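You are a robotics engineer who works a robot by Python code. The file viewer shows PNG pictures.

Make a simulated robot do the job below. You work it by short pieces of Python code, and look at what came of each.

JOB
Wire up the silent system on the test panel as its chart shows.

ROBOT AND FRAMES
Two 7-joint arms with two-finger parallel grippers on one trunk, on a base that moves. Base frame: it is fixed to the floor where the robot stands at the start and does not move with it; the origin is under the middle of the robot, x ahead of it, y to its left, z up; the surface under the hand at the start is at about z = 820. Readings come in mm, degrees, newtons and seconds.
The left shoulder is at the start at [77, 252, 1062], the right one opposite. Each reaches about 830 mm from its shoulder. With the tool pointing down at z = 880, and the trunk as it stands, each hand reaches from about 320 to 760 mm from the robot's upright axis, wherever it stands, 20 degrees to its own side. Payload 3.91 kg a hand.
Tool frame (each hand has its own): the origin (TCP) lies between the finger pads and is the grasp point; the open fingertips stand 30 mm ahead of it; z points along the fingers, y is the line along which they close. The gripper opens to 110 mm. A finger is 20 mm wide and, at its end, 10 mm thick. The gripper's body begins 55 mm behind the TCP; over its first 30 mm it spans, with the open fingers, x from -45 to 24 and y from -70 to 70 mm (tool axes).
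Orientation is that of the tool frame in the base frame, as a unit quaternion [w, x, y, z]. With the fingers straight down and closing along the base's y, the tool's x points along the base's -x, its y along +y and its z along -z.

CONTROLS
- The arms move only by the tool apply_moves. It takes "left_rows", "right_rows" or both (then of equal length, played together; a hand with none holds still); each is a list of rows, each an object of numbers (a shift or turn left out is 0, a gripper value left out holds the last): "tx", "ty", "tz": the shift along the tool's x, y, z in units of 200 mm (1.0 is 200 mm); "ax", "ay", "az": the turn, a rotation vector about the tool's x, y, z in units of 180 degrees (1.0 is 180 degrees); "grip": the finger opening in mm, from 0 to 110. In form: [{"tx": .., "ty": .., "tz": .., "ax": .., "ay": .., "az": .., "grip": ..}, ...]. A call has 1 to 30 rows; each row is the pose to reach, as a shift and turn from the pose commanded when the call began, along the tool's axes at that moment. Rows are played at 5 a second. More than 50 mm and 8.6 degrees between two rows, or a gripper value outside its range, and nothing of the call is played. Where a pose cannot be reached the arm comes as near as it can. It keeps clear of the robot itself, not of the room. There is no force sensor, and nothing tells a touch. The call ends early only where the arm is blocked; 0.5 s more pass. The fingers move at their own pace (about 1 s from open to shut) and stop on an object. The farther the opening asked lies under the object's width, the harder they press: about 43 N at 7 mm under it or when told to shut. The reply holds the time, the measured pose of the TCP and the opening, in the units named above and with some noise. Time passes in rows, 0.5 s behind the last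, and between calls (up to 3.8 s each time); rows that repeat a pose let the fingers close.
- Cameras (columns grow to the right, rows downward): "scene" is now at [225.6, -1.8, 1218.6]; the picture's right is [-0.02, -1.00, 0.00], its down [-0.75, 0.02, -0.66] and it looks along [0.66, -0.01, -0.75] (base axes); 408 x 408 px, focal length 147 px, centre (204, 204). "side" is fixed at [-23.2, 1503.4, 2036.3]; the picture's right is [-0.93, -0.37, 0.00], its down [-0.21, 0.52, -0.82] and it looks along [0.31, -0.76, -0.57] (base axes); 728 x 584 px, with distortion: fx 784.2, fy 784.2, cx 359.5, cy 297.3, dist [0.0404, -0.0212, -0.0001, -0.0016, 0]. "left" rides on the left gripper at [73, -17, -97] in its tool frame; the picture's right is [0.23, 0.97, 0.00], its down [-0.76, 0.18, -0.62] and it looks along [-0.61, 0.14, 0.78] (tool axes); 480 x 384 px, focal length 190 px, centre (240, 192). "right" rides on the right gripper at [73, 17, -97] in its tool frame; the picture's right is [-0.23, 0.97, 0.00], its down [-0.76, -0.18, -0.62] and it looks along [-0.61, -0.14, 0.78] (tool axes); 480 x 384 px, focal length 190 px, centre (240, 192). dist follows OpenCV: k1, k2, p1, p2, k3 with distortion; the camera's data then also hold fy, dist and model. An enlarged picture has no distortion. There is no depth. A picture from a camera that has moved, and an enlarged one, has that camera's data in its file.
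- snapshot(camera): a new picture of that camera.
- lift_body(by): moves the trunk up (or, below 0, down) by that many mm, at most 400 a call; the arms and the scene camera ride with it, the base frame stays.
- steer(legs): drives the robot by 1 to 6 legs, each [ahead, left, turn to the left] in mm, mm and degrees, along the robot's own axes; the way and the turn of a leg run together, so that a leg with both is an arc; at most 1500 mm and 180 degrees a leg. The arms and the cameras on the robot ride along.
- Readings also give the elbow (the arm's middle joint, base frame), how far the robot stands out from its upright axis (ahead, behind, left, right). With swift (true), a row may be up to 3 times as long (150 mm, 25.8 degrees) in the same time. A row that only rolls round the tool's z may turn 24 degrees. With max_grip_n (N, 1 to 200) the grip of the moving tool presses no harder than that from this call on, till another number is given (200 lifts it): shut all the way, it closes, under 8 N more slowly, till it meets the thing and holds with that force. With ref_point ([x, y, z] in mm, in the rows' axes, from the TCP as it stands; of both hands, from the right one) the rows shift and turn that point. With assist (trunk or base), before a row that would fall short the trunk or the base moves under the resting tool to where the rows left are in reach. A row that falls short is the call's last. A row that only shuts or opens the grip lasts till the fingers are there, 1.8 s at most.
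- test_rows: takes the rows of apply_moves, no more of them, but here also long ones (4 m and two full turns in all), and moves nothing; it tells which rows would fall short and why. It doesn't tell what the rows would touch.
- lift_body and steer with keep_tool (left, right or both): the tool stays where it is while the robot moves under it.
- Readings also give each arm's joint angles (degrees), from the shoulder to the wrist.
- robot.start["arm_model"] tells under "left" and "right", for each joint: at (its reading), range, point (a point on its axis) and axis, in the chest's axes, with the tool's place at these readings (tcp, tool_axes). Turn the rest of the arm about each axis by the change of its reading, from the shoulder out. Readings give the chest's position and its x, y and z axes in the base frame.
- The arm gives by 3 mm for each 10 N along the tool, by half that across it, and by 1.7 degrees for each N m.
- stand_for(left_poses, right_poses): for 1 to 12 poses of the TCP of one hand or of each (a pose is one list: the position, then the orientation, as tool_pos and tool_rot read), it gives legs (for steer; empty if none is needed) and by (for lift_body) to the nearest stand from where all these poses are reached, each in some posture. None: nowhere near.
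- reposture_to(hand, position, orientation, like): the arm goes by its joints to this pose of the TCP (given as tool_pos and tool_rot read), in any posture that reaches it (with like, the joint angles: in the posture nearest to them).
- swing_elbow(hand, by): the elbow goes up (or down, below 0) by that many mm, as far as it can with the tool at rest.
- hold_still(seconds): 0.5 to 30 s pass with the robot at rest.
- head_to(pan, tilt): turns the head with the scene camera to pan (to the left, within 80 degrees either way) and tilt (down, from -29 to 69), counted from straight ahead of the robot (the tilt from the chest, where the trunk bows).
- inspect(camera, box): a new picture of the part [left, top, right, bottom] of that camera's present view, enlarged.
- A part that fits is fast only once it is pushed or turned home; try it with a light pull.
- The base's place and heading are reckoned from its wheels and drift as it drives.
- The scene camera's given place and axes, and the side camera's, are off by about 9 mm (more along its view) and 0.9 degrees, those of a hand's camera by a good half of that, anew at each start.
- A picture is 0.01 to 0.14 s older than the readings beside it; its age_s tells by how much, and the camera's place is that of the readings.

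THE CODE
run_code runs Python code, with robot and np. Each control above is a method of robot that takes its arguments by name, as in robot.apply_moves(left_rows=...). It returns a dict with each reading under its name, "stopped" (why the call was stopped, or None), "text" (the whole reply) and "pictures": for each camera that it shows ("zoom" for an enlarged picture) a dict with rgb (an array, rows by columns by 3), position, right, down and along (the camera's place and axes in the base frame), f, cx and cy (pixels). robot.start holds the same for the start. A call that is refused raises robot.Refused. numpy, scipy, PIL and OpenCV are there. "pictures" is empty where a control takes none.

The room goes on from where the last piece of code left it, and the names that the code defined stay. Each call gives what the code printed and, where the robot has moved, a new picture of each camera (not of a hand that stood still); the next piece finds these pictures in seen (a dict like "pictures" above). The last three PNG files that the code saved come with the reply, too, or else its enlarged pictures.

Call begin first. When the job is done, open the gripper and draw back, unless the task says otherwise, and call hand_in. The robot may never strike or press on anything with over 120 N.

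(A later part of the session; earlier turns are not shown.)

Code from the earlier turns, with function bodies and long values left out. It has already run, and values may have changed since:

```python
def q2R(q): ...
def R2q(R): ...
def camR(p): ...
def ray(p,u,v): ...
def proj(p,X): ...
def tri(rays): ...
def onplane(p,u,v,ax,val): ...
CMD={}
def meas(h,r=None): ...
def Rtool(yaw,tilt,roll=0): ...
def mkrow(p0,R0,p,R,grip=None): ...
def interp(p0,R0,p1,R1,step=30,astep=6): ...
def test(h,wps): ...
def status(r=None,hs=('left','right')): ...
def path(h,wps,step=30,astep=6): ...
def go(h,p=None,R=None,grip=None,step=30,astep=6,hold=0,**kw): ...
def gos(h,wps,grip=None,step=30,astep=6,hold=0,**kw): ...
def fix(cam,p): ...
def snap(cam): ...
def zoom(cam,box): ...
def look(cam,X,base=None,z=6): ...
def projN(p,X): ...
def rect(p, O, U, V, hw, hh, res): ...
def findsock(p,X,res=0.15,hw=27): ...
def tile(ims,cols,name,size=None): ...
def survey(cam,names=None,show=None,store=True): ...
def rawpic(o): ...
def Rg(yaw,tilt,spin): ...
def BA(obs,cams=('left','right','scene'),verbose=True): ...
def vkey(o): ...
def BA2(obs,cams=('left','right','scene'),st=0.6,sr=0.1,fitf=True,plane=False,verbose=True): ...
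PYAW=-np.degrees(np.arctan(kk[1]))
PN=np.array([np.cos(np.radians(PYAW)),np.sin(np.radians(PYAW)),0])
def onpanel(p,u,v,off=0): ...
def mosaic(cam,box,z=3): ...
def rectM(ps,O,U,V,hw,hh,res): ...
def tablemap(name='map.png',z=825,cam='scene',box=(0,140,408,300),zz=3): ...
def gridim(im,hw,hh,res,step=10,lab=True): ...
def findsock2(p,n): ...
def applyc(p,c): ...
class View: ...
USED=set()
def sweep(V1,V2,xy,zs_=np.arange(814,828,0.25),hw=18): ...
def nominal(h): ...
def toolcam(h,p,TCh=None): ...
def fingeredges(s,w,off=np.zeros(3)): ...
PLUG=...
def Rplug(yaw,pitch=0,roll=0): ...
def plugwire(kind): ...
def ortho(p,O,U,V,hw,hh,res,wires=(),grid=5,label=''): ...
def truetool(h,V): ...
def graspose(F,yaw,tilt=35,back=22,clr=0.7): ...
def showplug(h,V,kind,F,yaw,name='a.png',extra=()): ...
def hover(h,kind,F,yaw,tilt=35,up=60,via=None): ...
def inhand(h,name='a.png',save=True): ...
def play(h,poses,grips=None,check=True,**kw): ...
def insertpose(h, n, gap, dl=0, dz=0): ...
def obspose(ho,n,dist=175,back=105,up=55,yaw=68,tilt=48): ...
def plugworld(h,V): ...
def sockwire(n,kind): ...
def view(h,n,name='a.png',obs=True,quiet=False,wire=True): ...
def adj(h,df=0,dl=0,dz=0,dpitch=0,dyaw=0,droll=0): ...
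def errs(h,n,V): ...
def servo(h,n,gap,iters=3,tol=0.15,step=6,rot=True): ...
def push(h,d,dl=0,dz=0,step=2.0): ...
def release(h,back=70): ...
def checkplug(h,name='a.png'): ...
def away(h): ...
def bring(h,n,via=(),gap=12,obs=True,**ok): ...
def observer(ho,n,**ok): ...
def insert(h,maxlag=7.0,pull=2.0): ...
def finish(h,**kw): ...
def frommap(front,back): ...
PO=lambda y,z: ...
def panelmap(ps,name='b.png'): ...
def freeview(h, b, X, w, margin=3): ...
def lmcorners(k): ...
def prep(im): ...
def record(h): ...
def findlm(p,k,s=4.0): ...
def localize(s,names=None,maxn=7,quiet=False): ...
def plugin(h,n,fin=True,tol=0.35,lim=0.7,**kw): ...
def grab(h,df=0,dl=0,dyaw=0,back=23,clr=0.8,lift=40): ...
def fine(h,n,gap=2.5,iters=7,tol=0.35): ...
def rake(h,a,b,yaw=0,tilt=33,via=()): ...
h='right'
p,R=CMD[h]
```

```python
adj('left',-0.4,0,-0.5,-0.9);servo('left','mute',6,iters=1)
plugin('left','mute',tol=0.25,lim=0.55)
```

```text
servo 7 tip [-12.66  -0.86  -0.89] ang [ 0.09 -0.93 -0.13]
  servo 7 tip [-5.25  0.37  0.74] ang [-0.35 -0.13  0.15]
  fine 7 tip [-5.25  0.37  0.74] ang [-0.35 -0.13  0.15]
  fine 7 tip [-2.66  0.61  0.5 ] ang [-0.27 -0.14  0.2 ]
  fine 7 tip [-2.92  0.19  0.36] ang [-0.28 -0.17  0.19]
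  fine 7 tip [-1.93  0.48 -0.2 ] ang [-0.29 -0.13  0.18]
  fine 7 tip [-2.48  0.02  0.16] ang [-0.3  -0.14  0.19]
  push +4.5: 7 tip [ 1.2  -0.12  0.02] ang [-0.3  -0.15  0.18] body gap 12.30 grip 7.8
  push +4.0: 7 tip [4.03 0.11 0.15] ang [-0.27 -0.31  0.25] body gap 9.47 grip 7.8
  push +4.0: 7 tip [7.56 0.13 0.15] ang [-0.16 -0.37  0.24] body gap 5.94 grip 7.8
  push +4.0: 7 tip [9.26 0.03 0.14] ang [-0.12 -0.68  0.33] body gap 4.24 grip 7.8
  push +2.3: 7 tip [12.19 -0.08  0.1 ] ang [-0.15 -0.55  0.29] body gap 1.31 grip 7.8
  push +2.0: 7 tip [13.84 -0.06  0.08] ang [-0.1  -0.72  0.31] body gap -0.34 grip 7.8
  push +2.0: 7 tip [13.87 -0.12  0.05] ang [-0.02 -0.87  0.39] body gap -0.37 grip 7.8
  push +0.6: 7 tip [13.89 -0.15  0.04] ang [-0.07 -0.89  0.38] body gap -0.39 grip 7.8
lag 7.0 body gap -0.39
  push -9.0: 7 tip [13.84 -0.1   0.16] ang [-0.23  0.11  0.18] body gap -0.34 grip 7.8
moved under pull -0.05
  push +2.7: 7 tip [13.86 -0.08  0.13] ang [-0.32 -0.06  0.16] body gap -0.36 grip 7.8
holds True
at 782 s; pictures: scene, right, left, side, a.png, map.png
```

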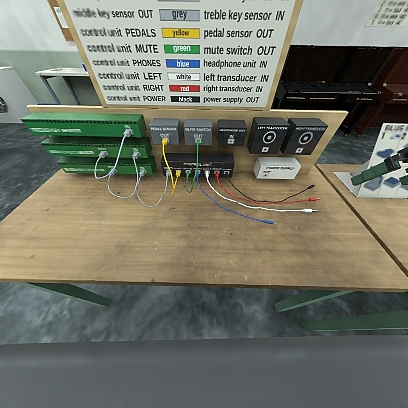

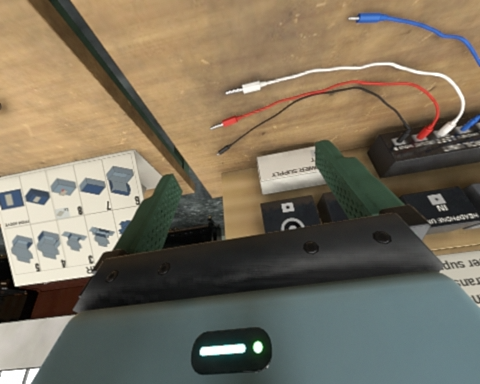

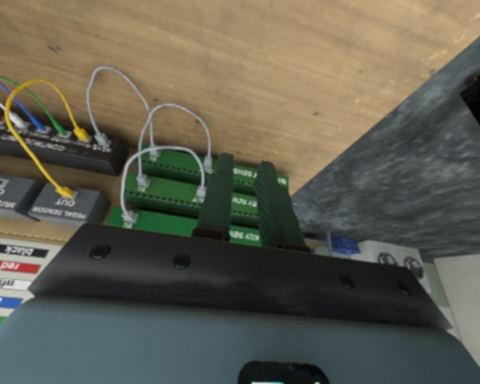

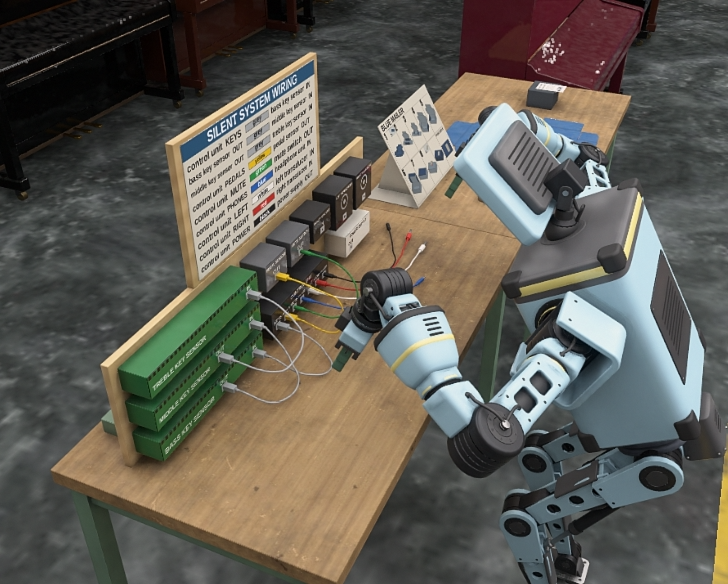

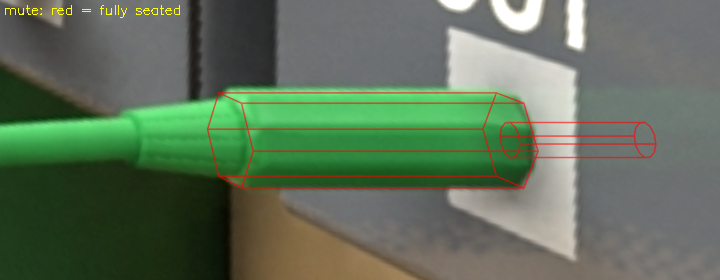

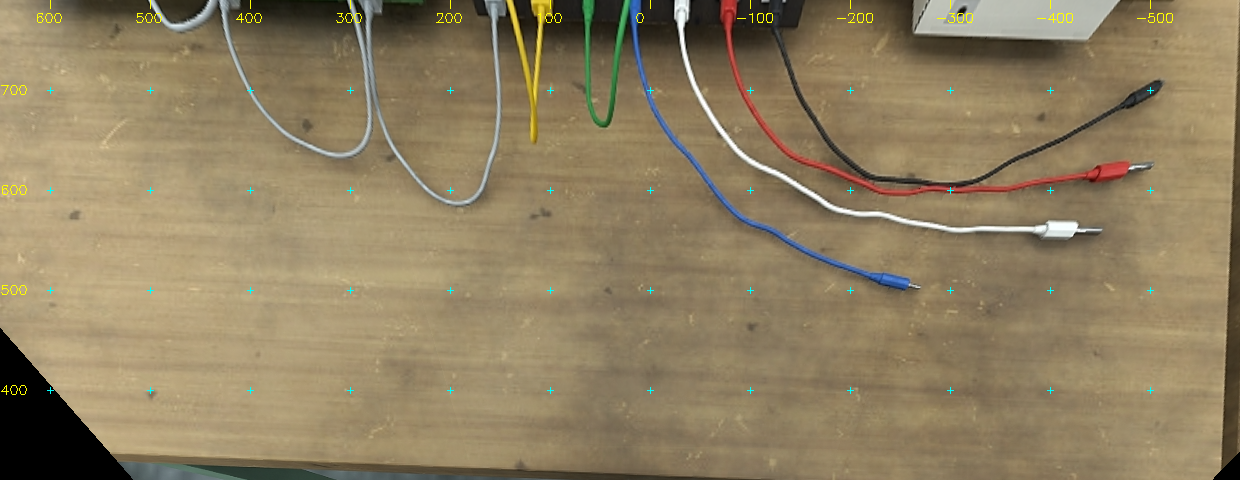

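```python
F,yw=frommap((908,284),(881,278));g1=graspose(F,yw)
fin=(np.array([700,-110,1037.]),Rtool(PYAW,35))
tl_=test('left',[([450,150,1040],Rtool(-60,35)),([450,-100,1000],Rtool(-95,35)),(g1[0]+[0,0,60],g1[1]),g1,([540,-190,960],Rtool(-75,35)),([590,-130,1035],Rtool(-30,35)),fin])['text'];print('L',tl_)
tr_=test('right',[([500,-300,1000],Rtool(-50,35)),(g1[0]+[0,0,60],g1[1]),g1,([540,-190,960],Rtool(-75,35)),([590,-130,1035],Rtool(-30,35)),fin])['text'];print('R',tr_)
if tl_=='every row is in reach': hover('left','blue',F,yw,via=[([450,150,1040],Rtool(-60,35)),([450,-100,1000],Rtool(-95,35))])
```

```text
L left hand would fall short: row 7 (row 7: the arm would meet the robot's body; short by 30.0 mm and 7.0 degrees; no clear posture reaches the last pose from here; it does with the base 100.0 mm ahead and 0.0 to the left; it does with the tool turned by [-9.0, -10.0, -6.0] degrees about the base axes; with assist the robot looks for a place from which the rows are in reach)
R every row is in reach
at 782 s; pictures: scene, side
```

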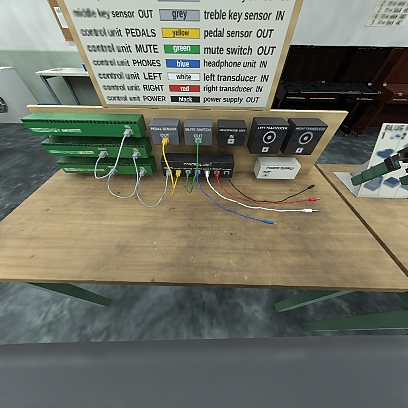

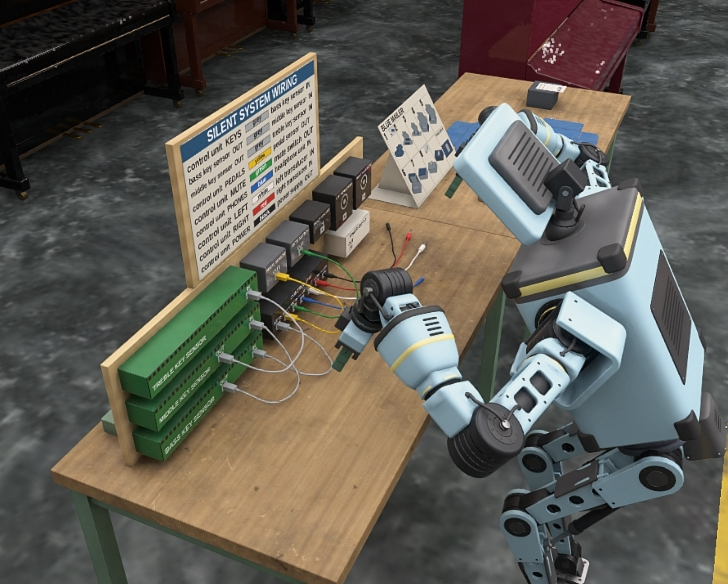

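```python
hover('right','blue',F,yw,via=[([500,-300,1000],Rtool(-50,35))])
```

```text
right no landmarks seen
true-cmd [ 0.25 -0.41 -1.82] [-0.02 -0.05  0.11]
right pos [ 510.9 -237.7  910.5] err [ 0.34 -0.22 -0.91] rot err [-0.03  0.08  0.07] grip 26.4 q [142, 25, -122, 95, 99, -101, 165] elb [370, -368, 1176]
t 787.1 base [2.5, -2.4, -0.0] chest [56.8, -0.5, 1092.8] stopped None
at 787 s; pictures: scene, right, side, a.png
```

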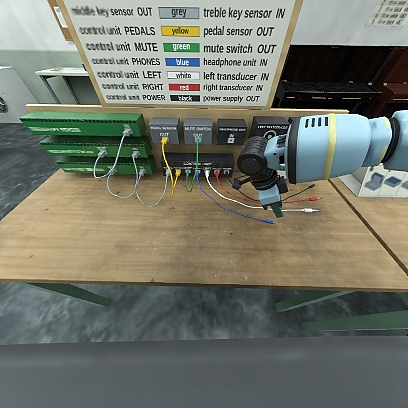

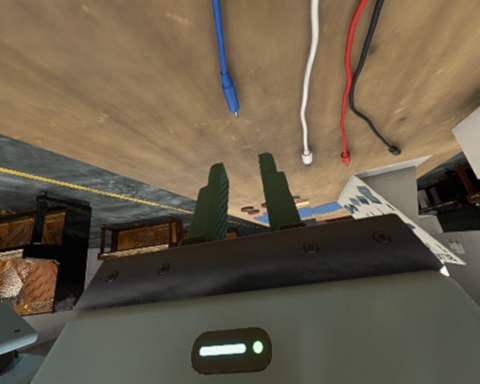

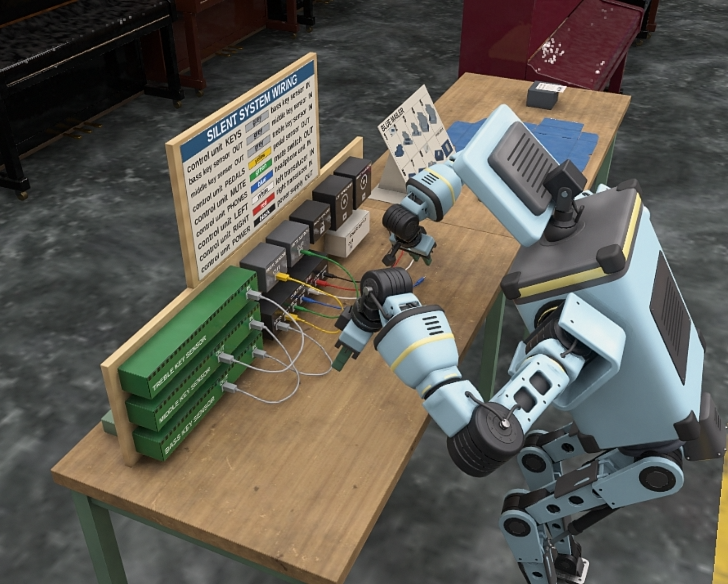

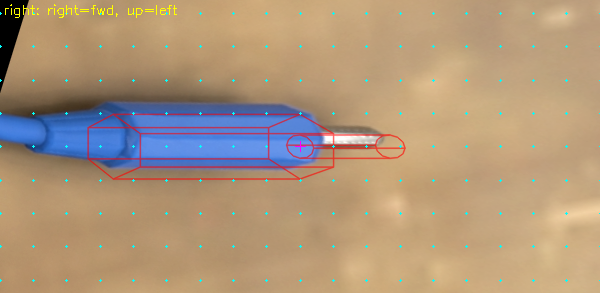

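```python
grab('right',-1.8,1.4,-0.5,clr=0.4,back=23,lift=40);adj('right',-1,0.3,0)
bring('right','head',via=[([540,-190,960],Rtool(-75,35)),([590,-130,1035],Rtool(-30,35))],dist=170,back=110,up=72,yaw=68,tilt=45)
view('right','head');status()
```

```text
right no landmarks seen
off [ 0.32 -0.31 -0.66]
right no landmarks seen
apex height 1.223409892832933 err [1.37 0.44 0.83]
grip 8.2
grip 8.2
  servo 7 tip [-18.3    0.12  -0.09] ang [0.02 0.12 0.08]
  servo 7 tip [-12.62   0.11  -0.07] ang [-0.02  0.15  0.07]
right loc ['t_mute', 'ring_ltr', 'ltr', 'cu-30', 't_RIGHT', 'cu12', 'cu55'] dR [0.02 0.04 0.05] dt [-0.85  0.31  0.12] max res 0.04
model: tip depth -12.62 left 0.11 up -0.07 | yaw -0.02 pitch(up) 0.15 roll 0.07 | body gap 26.12
left loc ['pedal-24', 't_mute', 'cu55', 'cu12', 'head24', 'cu-30', 'head'] dR [ 0.01  0.03 -0.05] dt [-0.7  -0.45 -0.83] max res 0.03
left pos [ 635.4   61.9 1083. ] err [-1.95 -0.17  1.07] rot err [-0.12  0.22  0.31] grip 109.8 q [127, 30, -77, 79, 106, -64, -19] elb [371, 390, 1127]
right pos [ 684.  -110.8 1036.9] err [-0.25 -0.45  0.27] rot err [ 0.1  -0.29 -0.06] grip 7.8 q [143, 20, -107, 79, 81, -68, 64] elb [376, -339, 1204]
t 803.1 base [2.5, -2.4, -0.0] chest [55.1, 0.7, 1099.6] stopped None
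at 803 s; pictures: scene, right, left, side, a.png
```

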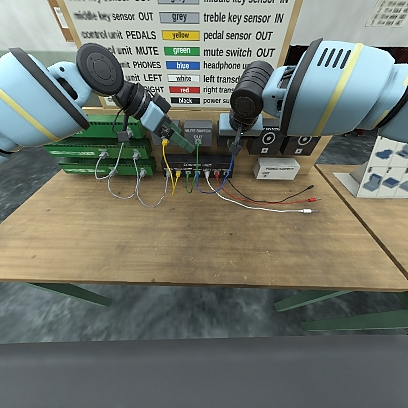

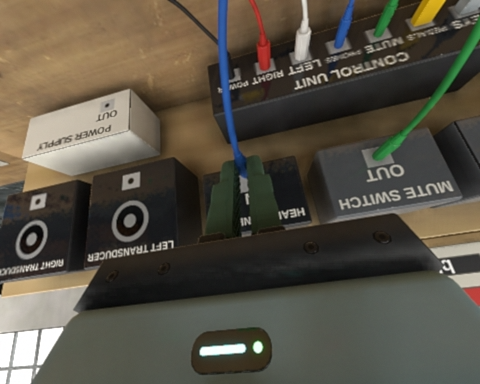

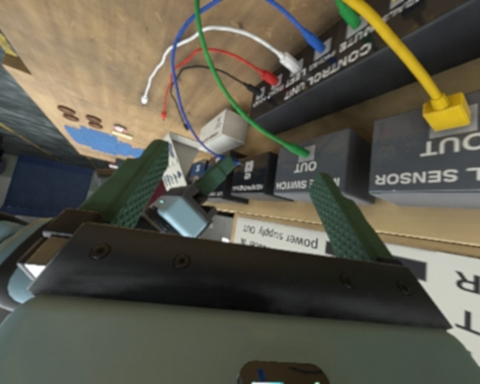

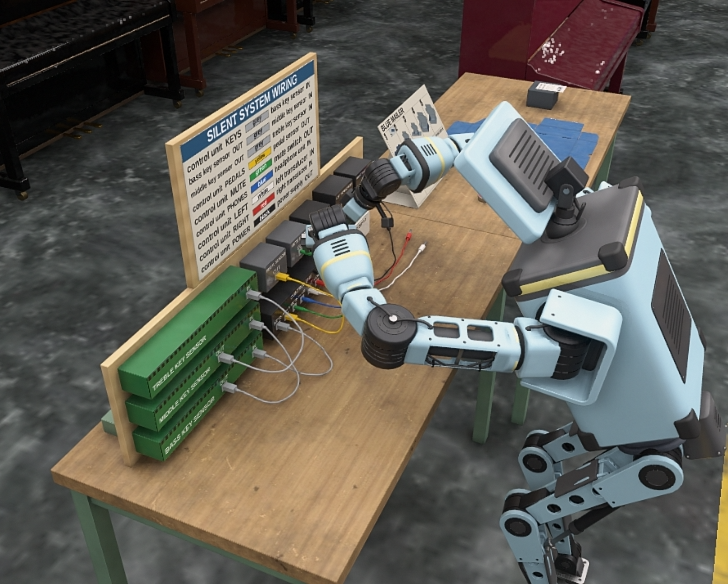

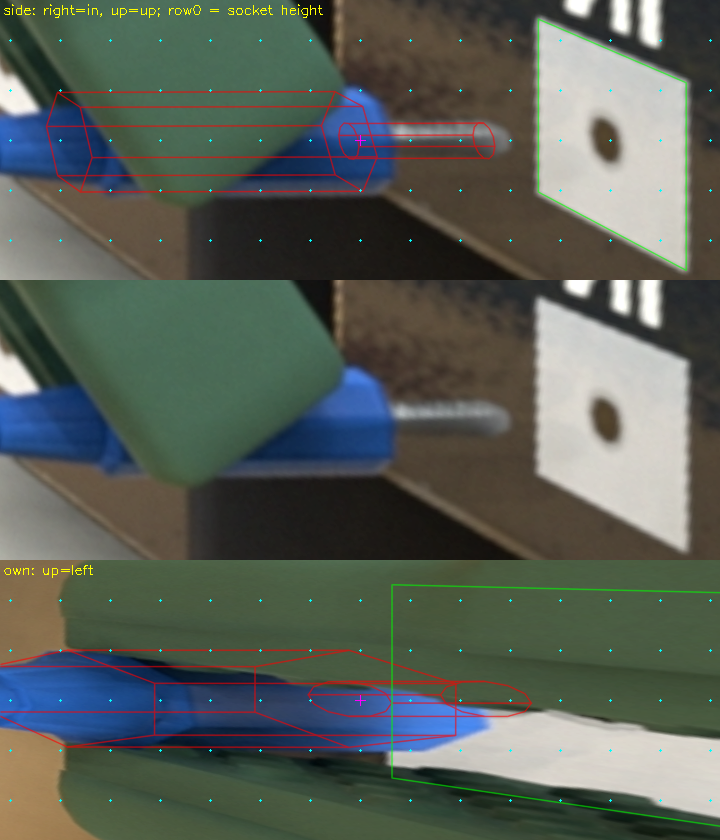

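```python
adj('right',2.2,-0.15,0.05,0.8);servo('right','head',6,iters=1)
plugin('right','head',tol=0.25,lim=0.55)
```

```text
servo 7 tip [-10.42  -0.04   0.18] ang [-0.02  0.95  0.07]
  servo 7 tip [-5.95 -0.16  0.34] ang [-0.02 -0.08  0.06]
  fine 7 tip [-5.95 -0.16  0.34] ang [-0.02 -0.08  0.06]
  fine 7 tip [-2.25  0.86 -0.01] ang [ 0.01 -0.09  0.06]
  fine 7 tip [-2.08 -0.48 -0.25] ang [-0.03 -0.1   0.03]
  fine 7 tip [-2.88  0.47  0.19] ang [-0.07 -0.17  0.05]
  fine 7 tip [-2.49 -0.22  0.38] ang [ 0.01 -0.09  0.08]
  push +4.5: 7 tip [2.  0.1 0.3] ang [-0.03 -0.15  0.04] body gap 11.50 grip 8.0
  push +4.0: 7 tip [4.45 0.14 0.29] ang [-0.09 -0.37  0.04] body gap 9.05 grip 8.0
  push +4.0: 7 tip [7.98 0.06 0.26] ang [-0.01 -0.4   0.01] body gap 5.52 grip 8.0
  push +4.0: 7 tip [9.69 0.16 0.19] ang [-0.07 -0.64 -0.03] body gap 3.81 grip 8.0
  push +2.7: 7 tip [13.27  0.14  0.13] ang [ 0.04 -0.58 -0.04] body gap 0.23 grip 8.0
  push +2.0: 7 tip [13.76  0.14  0.1 ] ang [-0.03 -0.8  -0.1 ] body gap -0.26 grip 8.0
  push +2.0: 7 tip [13.76  0.25 -0.01] ang [-0.09 -1.26 -0.22] body gap -0.26 grip 8.0
lag 6.94 body gap -0.26
  push -8.9: 7 tip [13.72  0.23  0.1 ] ang [-0.01 -0.07 -0.08] body gap -0.22 grip 8.0
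moved under pull -0.04
  push +2.7: 7 tip [13.81  0.24  0.06] ang [-0.05 -0.36 -0.1 ] body gap -0.31 grip 8.0
holds True
at 826 s; pictures: scene, right, left, side, a.png, map.png
```

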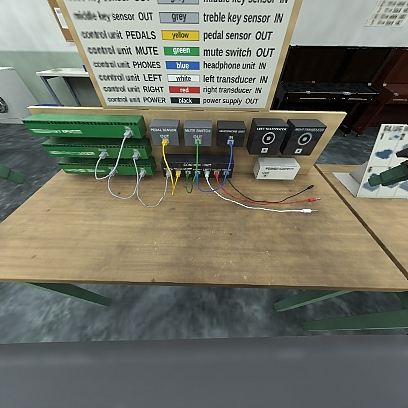

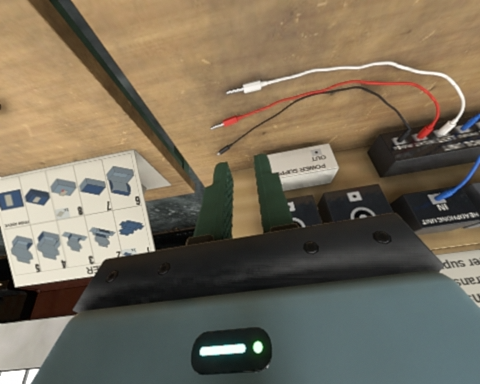

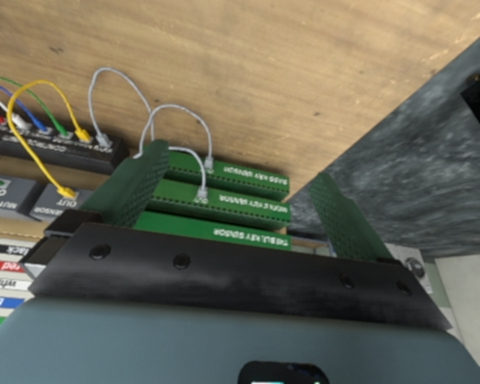

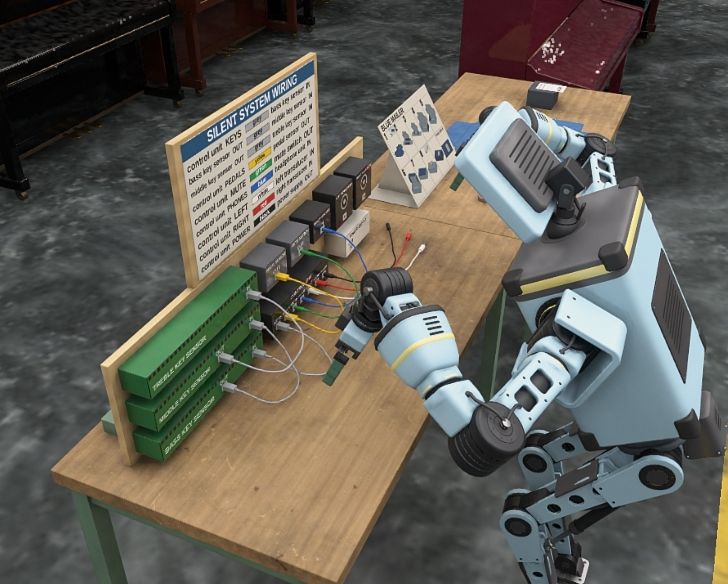

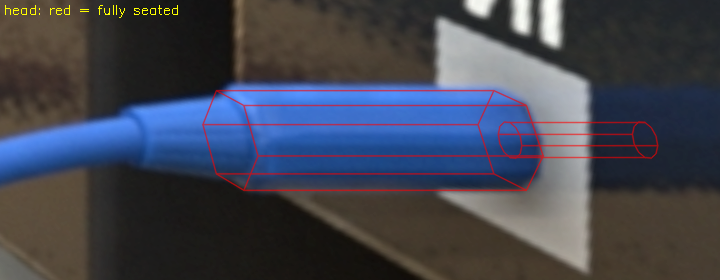

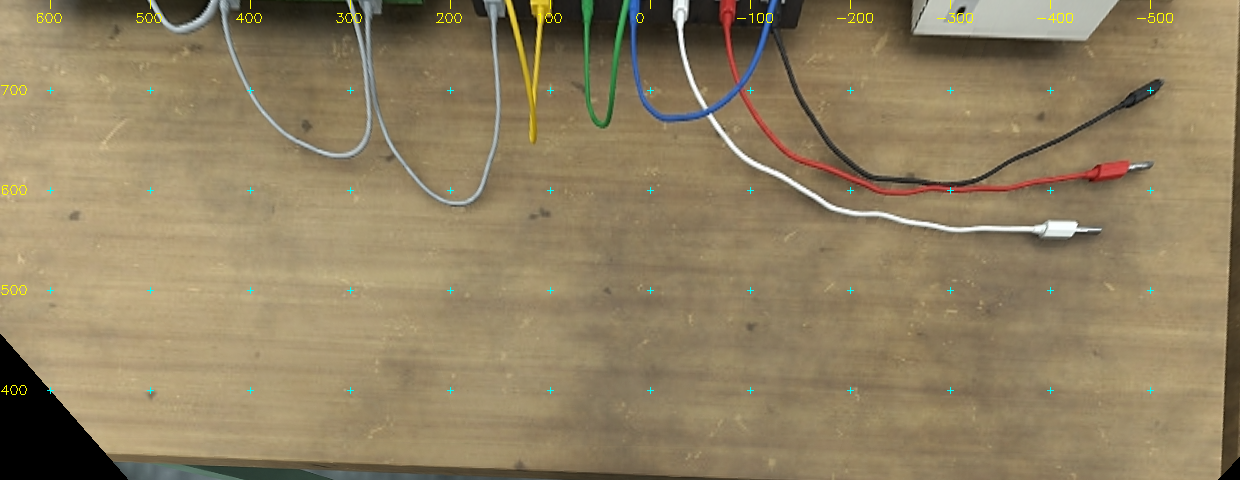

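```python
hover('right','white',(560,-424),-90,via=[([520,-420,1000],Rtool(-45,35))])
```

```text
right no landmarks seen
true-cmd [ 1.48  0.38 -0.16] [0.03 0.09 0.02]
right pos [ 560.7 -404.5  912.7] err [ 0.7  -1.52  1.29] rot err [ 0.1  -0.02 -0.08] grip 28.9 q [123, 48, -97, 92, 65, -108, 130] elb [316, -481, 1097]
t 830.4 base [2.5, -2.4, -0.0] chest [55.7, 0.2, 1098.1] stopped None
at 830 s; pictures: scene, right, side, a.png
```

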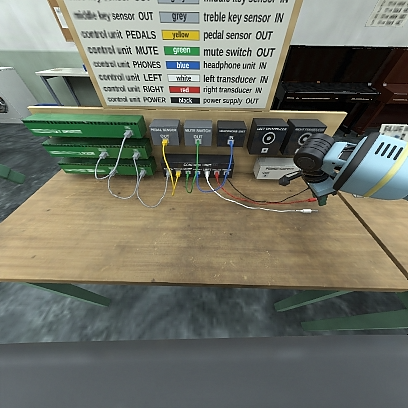

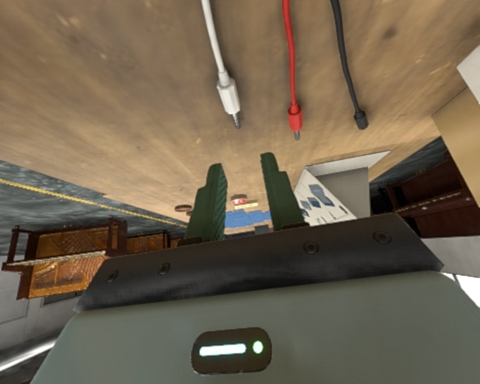

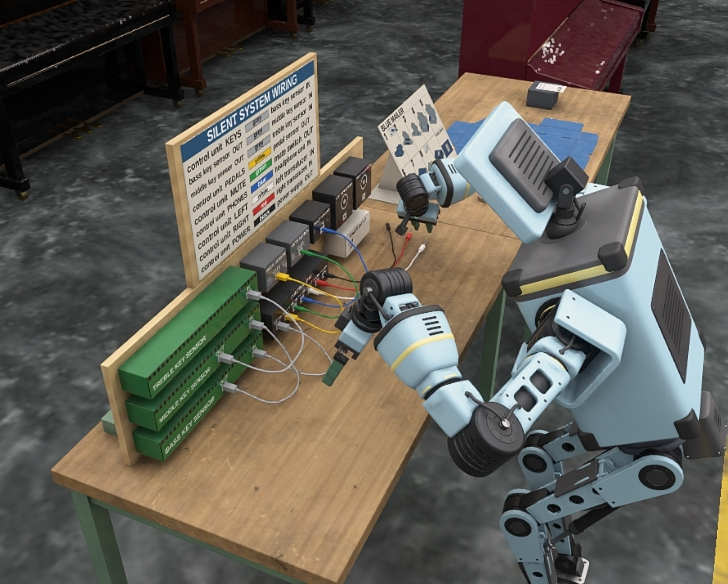

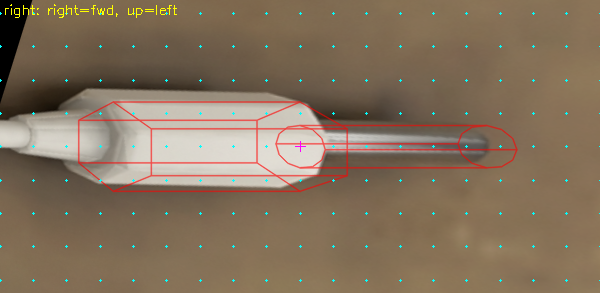

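```python
grab('right',-3.5,0.8,-1.3,clr=0.7,back=23,lift=45);adj('right',-0.5,0.2,0.3)
bring('right','ltr',via=[([570,-340,960],Rtool(-55,35)),([585,-270,1005],Rtool(-15,35))],dist=170,back=115,up=105,yaw=68,tilt=42)
view('right','ltr');status()
```

```text
right no landmarks seen
off [1.97 0.24 0.29]
right no landmarks seen
apex height 0.501568944249243 err [-0.62 -1.67 -0.19]
grip 12.2
grip 12.2
  servo 7 tip [-19.08   0.11   0.72] ang [0.17 0.2  0.11]
  servo 7 tip [-11.98   0.87  -0.21] ang [ 0.13 -0.31  0.03]
right loc ['rtr', 'ps-297', 'ps-337', 'psu', 't_POWER', 'ps-377', 't_RIGHT'] dR [0.03 0.02 0.09] dt [-0.69 -1.1  -0.43] max res 0.12
model: tip depth -11.98 left 0.87 up -0.21 | yaw 0.13 pitch(up) -0.31 roll 0.03 | body gap 39.98
left loc ['mute-24', 'cu-30', 't_RIGHT', 'ltr25', 't_POWER', 'ring_ltr', 'ltr'] dR [-0.04 -0.03 -0.02] dt [-1.2  -0.21 -0.11] max res 0.06
left pos [ 626.2  -72.5 1085.7] err [-0.68 -0.17  0.8 ] rot err [0.17 0.13 0.33] grip 109.8 q [128, 10, -76, 68, 97, -66, -9] elb [401, 284, 1137]
right pos [ 664.3 -244.6 1006.5] err [-0.31 -0.52  2.21] rot err [0.11 0.24 0.21] grip 12.2 q [131, 42, -93, 92, 70, -73, 55] elb [336, -454, 1136]
t 846.6 base [2.5, -2.4, -0.0] chest [56.1, 1.1, 1098.9] stopped None
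at 847 s; pictures: scene, right, left, side, a.png
```

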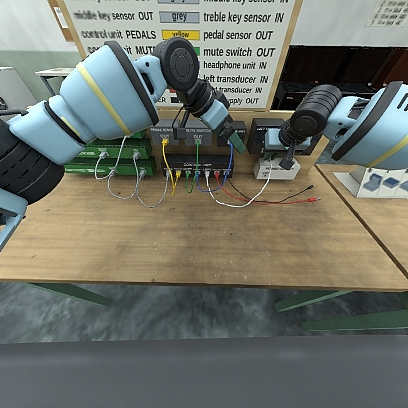

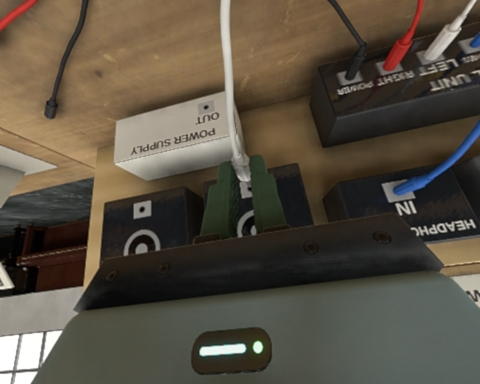

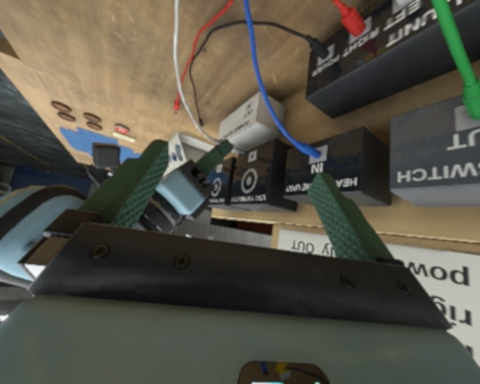

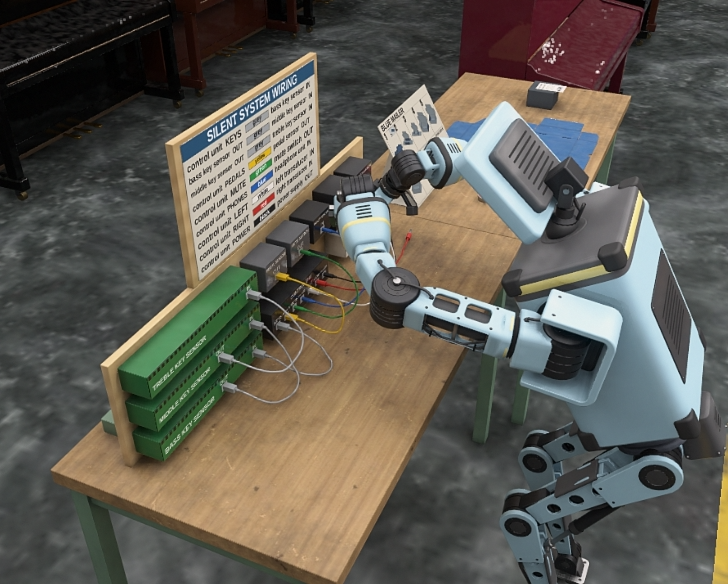

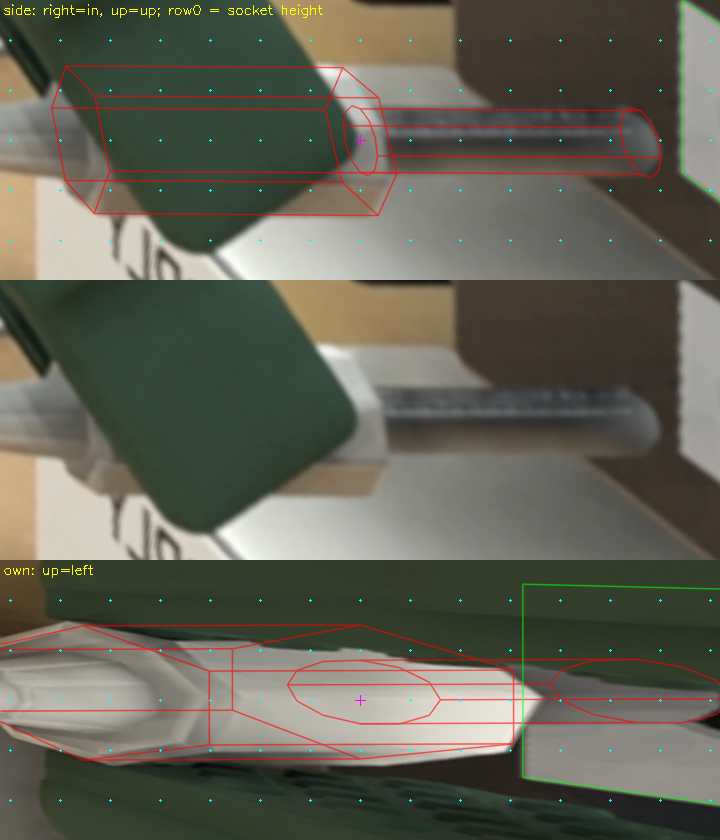

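```python
PLUG['white'].update(tl=28.7);adj('right',-0.8,0,0.1);plugin('right','ltr')
```

```text
fine 7 tip [-12.08   0.87  -0.11] ang [ 0.13 -0.31  0.03]
  fine 7 tip [-2.69  0.01 -0.33] ang [ 0.17 -0.34  0.07]
  push +4.7: 7 tip [ 2.15  0.06 -0.11] ang [ 0.13 -0.24  0.09] body gap 26.55 grip 12.2
  push +4.0: 7 tip [ 6.44 -0.06 -0.05] ang [ 0.12 -0.3   0.1 ] body gap 22.26 grip 12.2
  push +4.0: 7 tip [ 9.59 -0.1   0.11] ang [ 0.11 -0.26  0.09] body gap 19.11 grip 12.2
  push +4.0: 7 tip [13.15 -0.11  0.11] ang [ 0.09 -0.29  0.11] body gap 15.55 grip 12.2
  push +4.0: 7 tip [16.8  -0.02  0.15] ang [ 0.02 -0.54  0.05] body gap 11.90 grip 12.2
  push +4.0: 7 tip [18.84 -0.08  0.07] ang [ 0.04 -0.79  0.03] body gap 9.86 grip 12.2
  push +3.9: 7 tip [23.12 -0.11  0.04] ang [ 0.04 -0.64  0.09] body gap 5.58 grip 12.2
  push +4.0: 7 tip [26.84 -0.15 -0.05] ang [ 0.07 -0.83  0.03] body gap 1.86 grip 12.2
  push +2.0: 7 tip [28.45 -0.05 -0.02] ang [ 0.06 -0.73 -0.03] body gap 0.25 grip 12.2
  push +2.0: 7 tip [28.98 -0.18 -0.16] ang [ 0.09 -1.05  0.01] body gap -0.28 grip 12.2
  push +2.0: 7 tip [28.79 -0.09 -0.17] ang [ 0.06 -1.12 -0.05] body gap -0.09 grip 12.2
lag 7.06 body gap -0.09
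  push -9.1: 7 tip [28.79 -0.15  0.02] ang [ 0.02 -0.12 -0.02] body gap -0.09 grip 12.2
moved under pull -0.0
  push +2.7: 7 tip [28.73 -0.14  0.02] ang [ 0.06 -0.25 -0.  ] body gap -0.03 grip 12.2
holds True
at 867 s; pictures: scene, right, left, side, a.png, map.png
```

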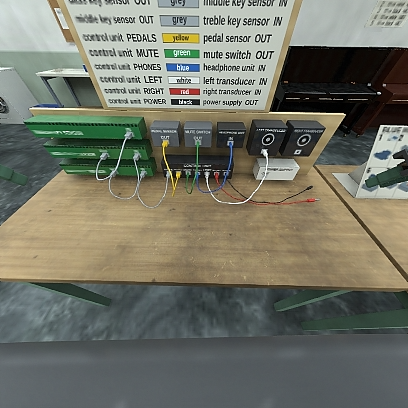

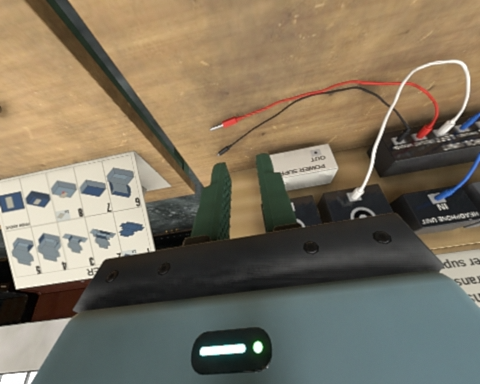

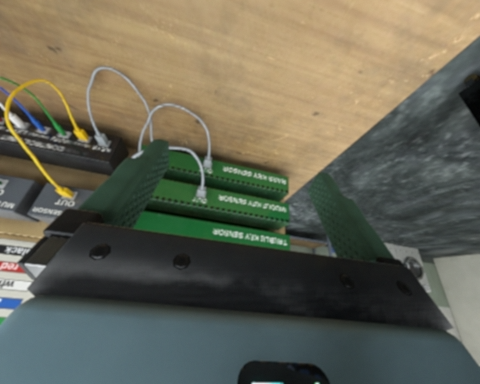

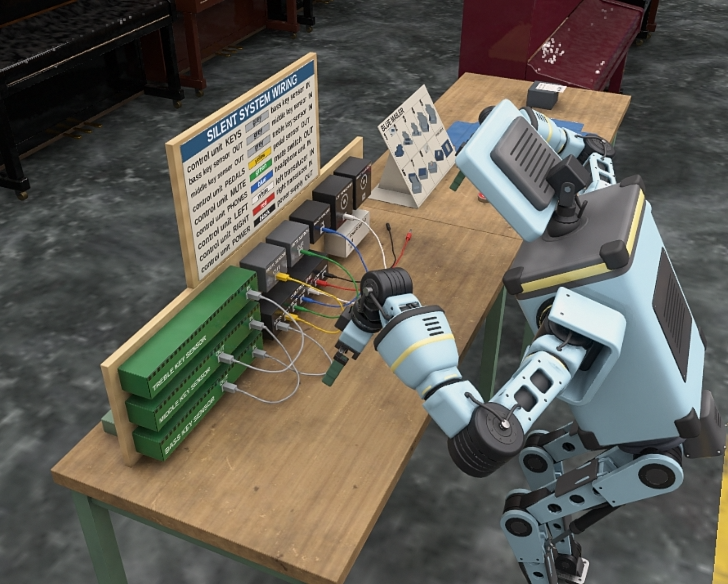

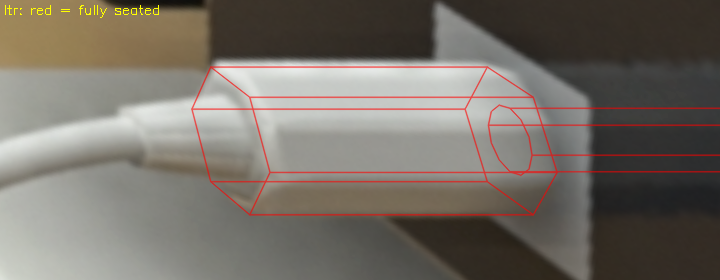

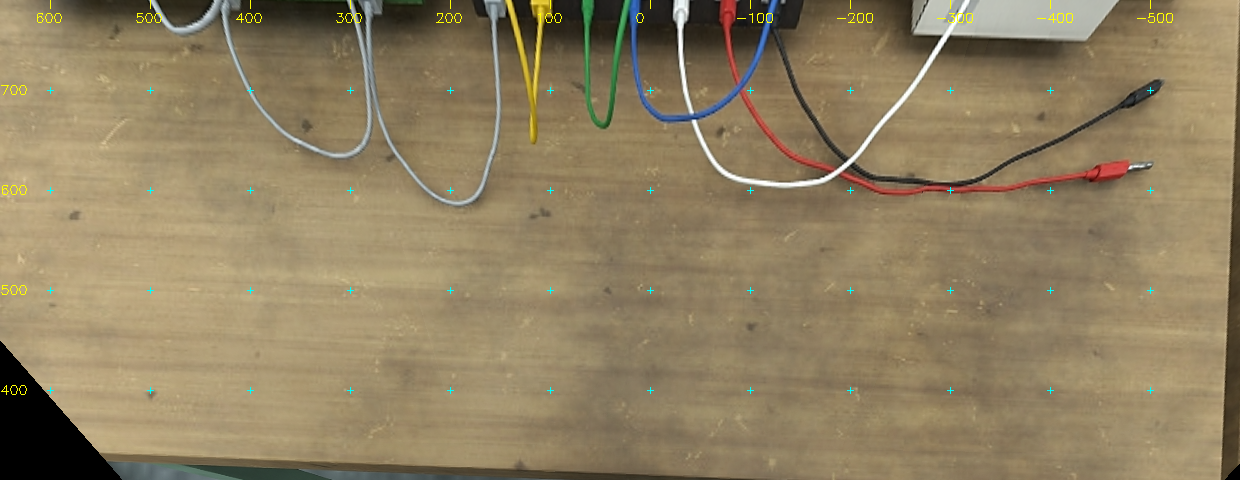

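```python
rake('right',(700,-460),(655,-455),yaw=-8,via=[([600,-450,1000],Rtool(-8,33))])
away('right');tablemap()
```

```text
0 [-0.58  0.49  0.72]
at 878 s; pictures: scene, right, side, map.png
```

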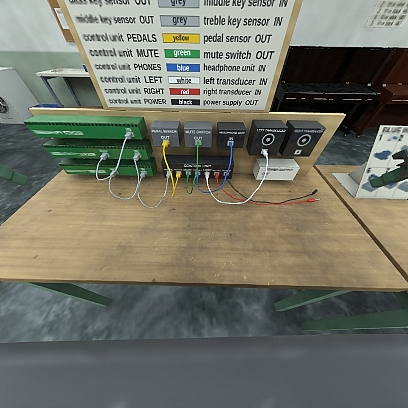

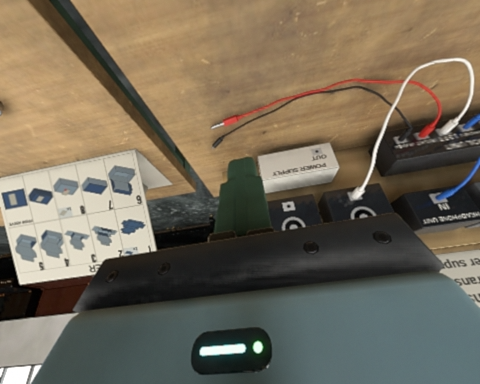

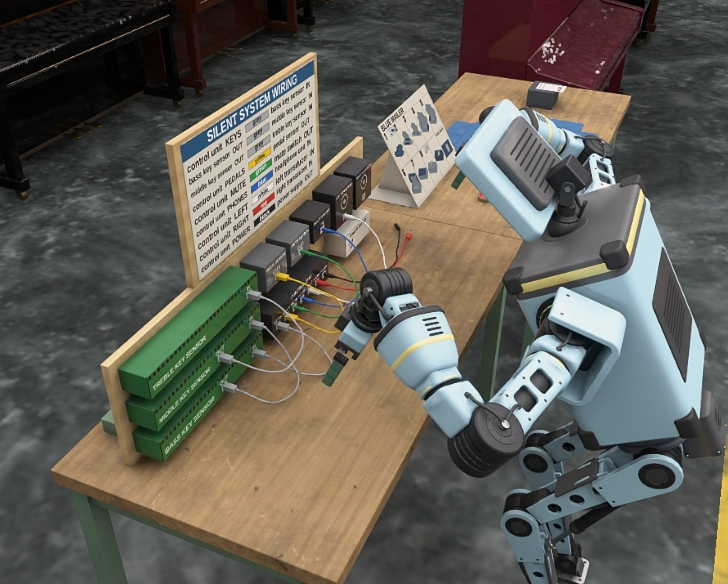

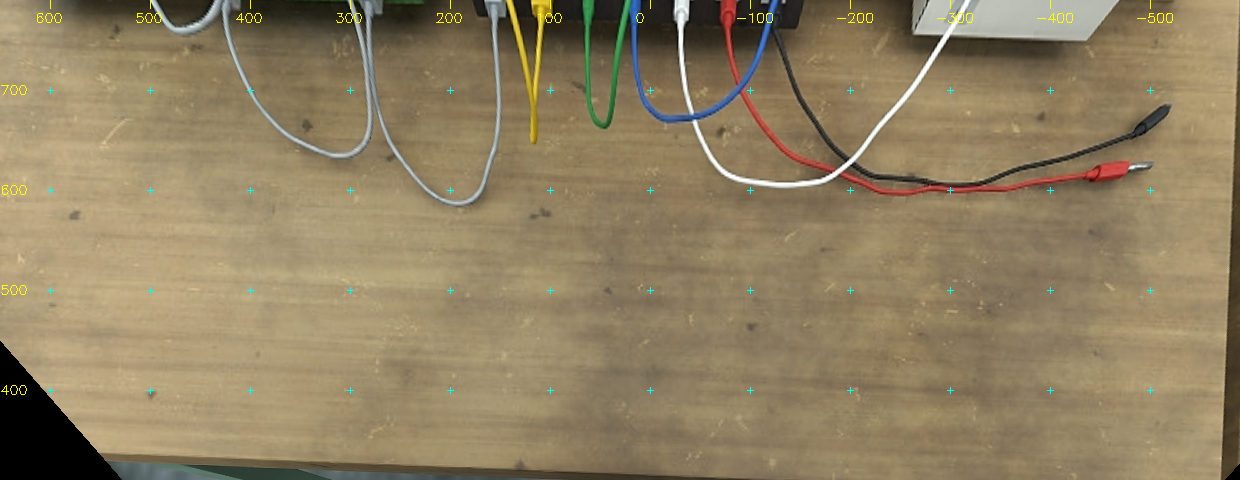

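```python
hover('right','black',*frommap((1165,109),(1143,128)),via=[([560,-460,1000],Rtool(-30,35))])
```

```text
right no landmarks seen
true-cmd [0.28 0.29 0.34] [-0.12  0.21  0.01]
right pos [ 668. -499.  912.] err [0.74 0.09 0.59] rot err [-0.29 -0.07  0.04] grip 26.8 q [118, 52, -91, 73, 56, -76, 75] elb [297, -496, 1086]
t 881.5 base [2.5, -2.4, -0.0] chest [54.3, 0.4, 1106.5] stopped None
at 882 s; pictures: scene, right, side, a.png
```

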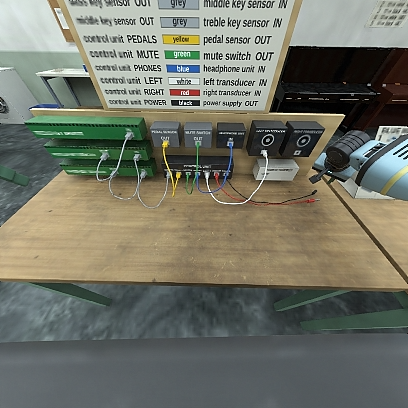

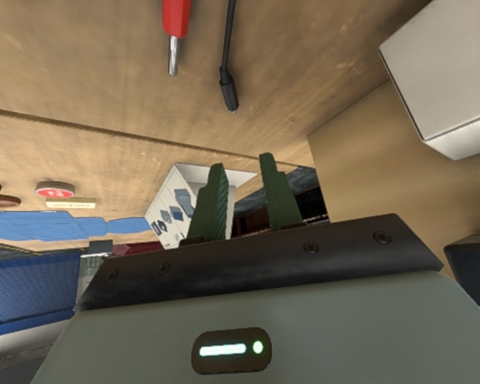

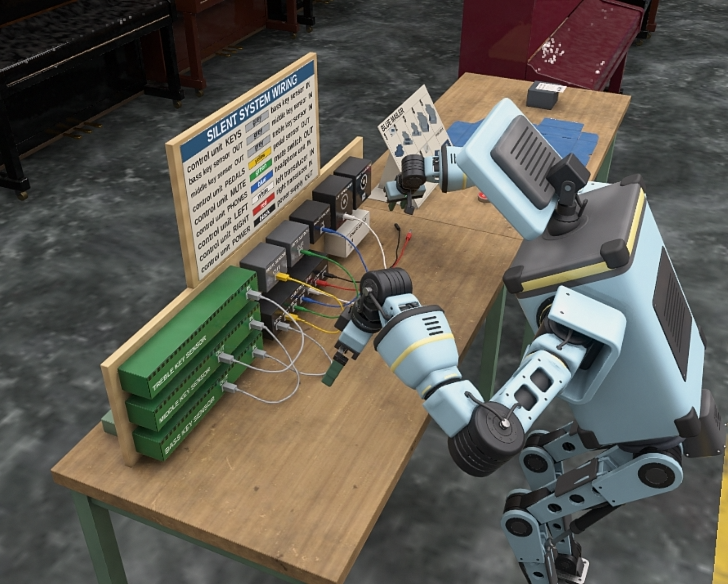

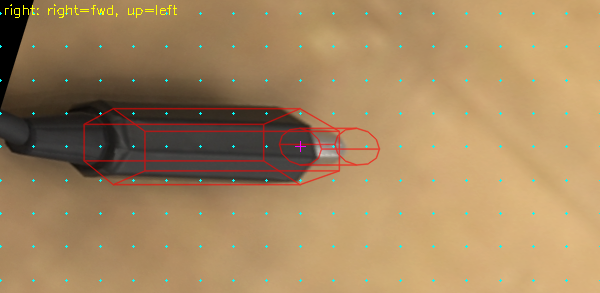

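```python
h='right';grab(h,-2.7,0.2,-2,clr=0.7,back=22,lift=4)
gp=lambda F,yw,c:graspose(F,yw,35,22,c)
gos(h,[gp((692,-480),-22,5),gp((697,-400),-12,5),gp((700,-318),-6,5)],step=10,astep=4)
go(h,*gp((700,-318),-6,1.2),step=3,hold=1);go(h,grip=27,hold=2)
p,R=CMD[h];gos(h,[(p+[-5,0,25],R),(p+[-30,-50,70],R)],step=12);away(h);tablemap()
```

```text
right no landmarks seen
off [0.97 0.57 0.15]
right no landmarks seen
apex height 1.1101257548959893 err [-0.92 -1.18  0.42]
grip 10.2
grip 10.2
at 897 s; pictures: scene, right, side, map.png
```

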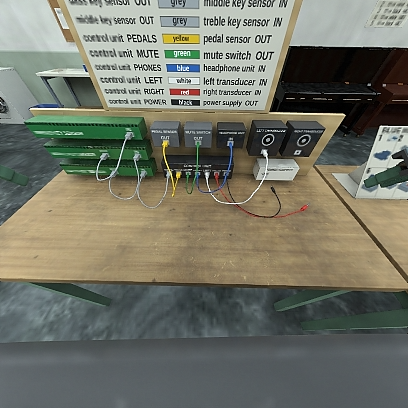

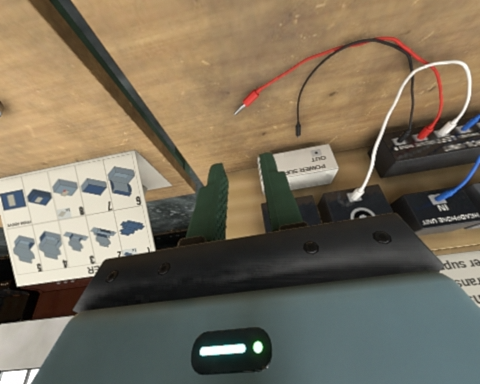

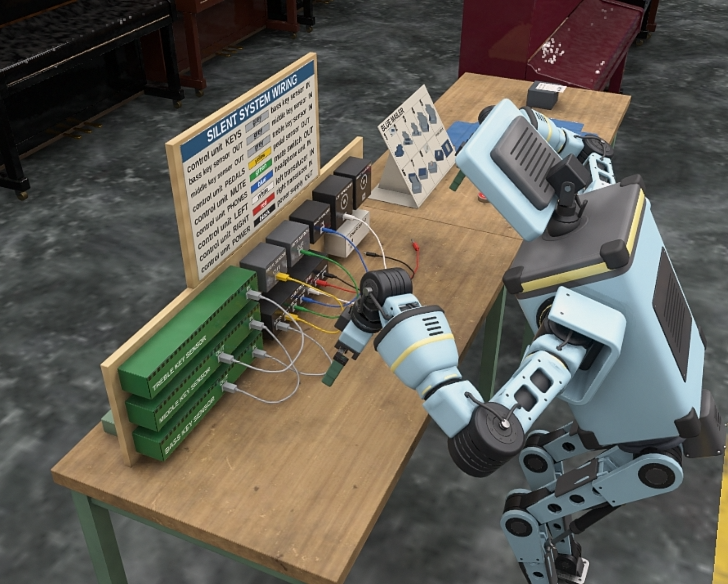

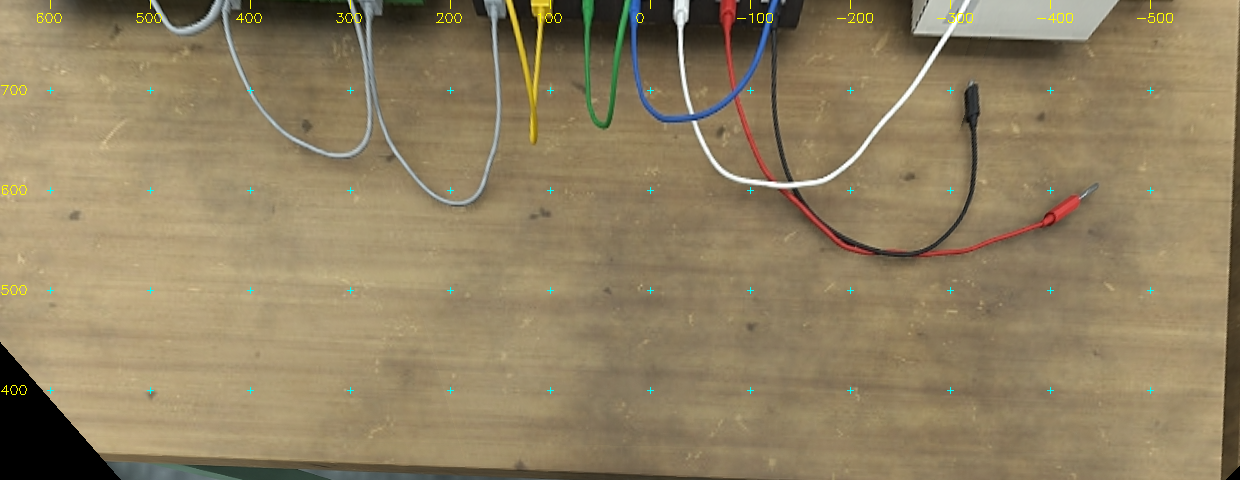

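```python
hover('right','red',*frommap((1077,200),(1053,218)),via=[([520,-420,1000],Rtool(-30,35))])
```

```text
right loc ['ps-377'] dR [-0.01  0.03 -0.08] dt [-0.49 -1.43 -0.4 ] max res 0.03
true-cmd [-0.11  0.27  0.44] [-0.05  0.13 -0.19]
right pos [ 577.5 -409.2  913. ] err [0.11 0.99 1.59] rot err [-0.04  0.01 -0.06] grip 29.2 q [120, 58, -94, 103, 54, -91, 99] elb [273, -517, 1093]
t 900.2 base [2.5, -2.4, -0.0] chest [52.9, 0.2, 1106.0] stopped None
at 900 s; pictures: scene, right, side, a.png
```

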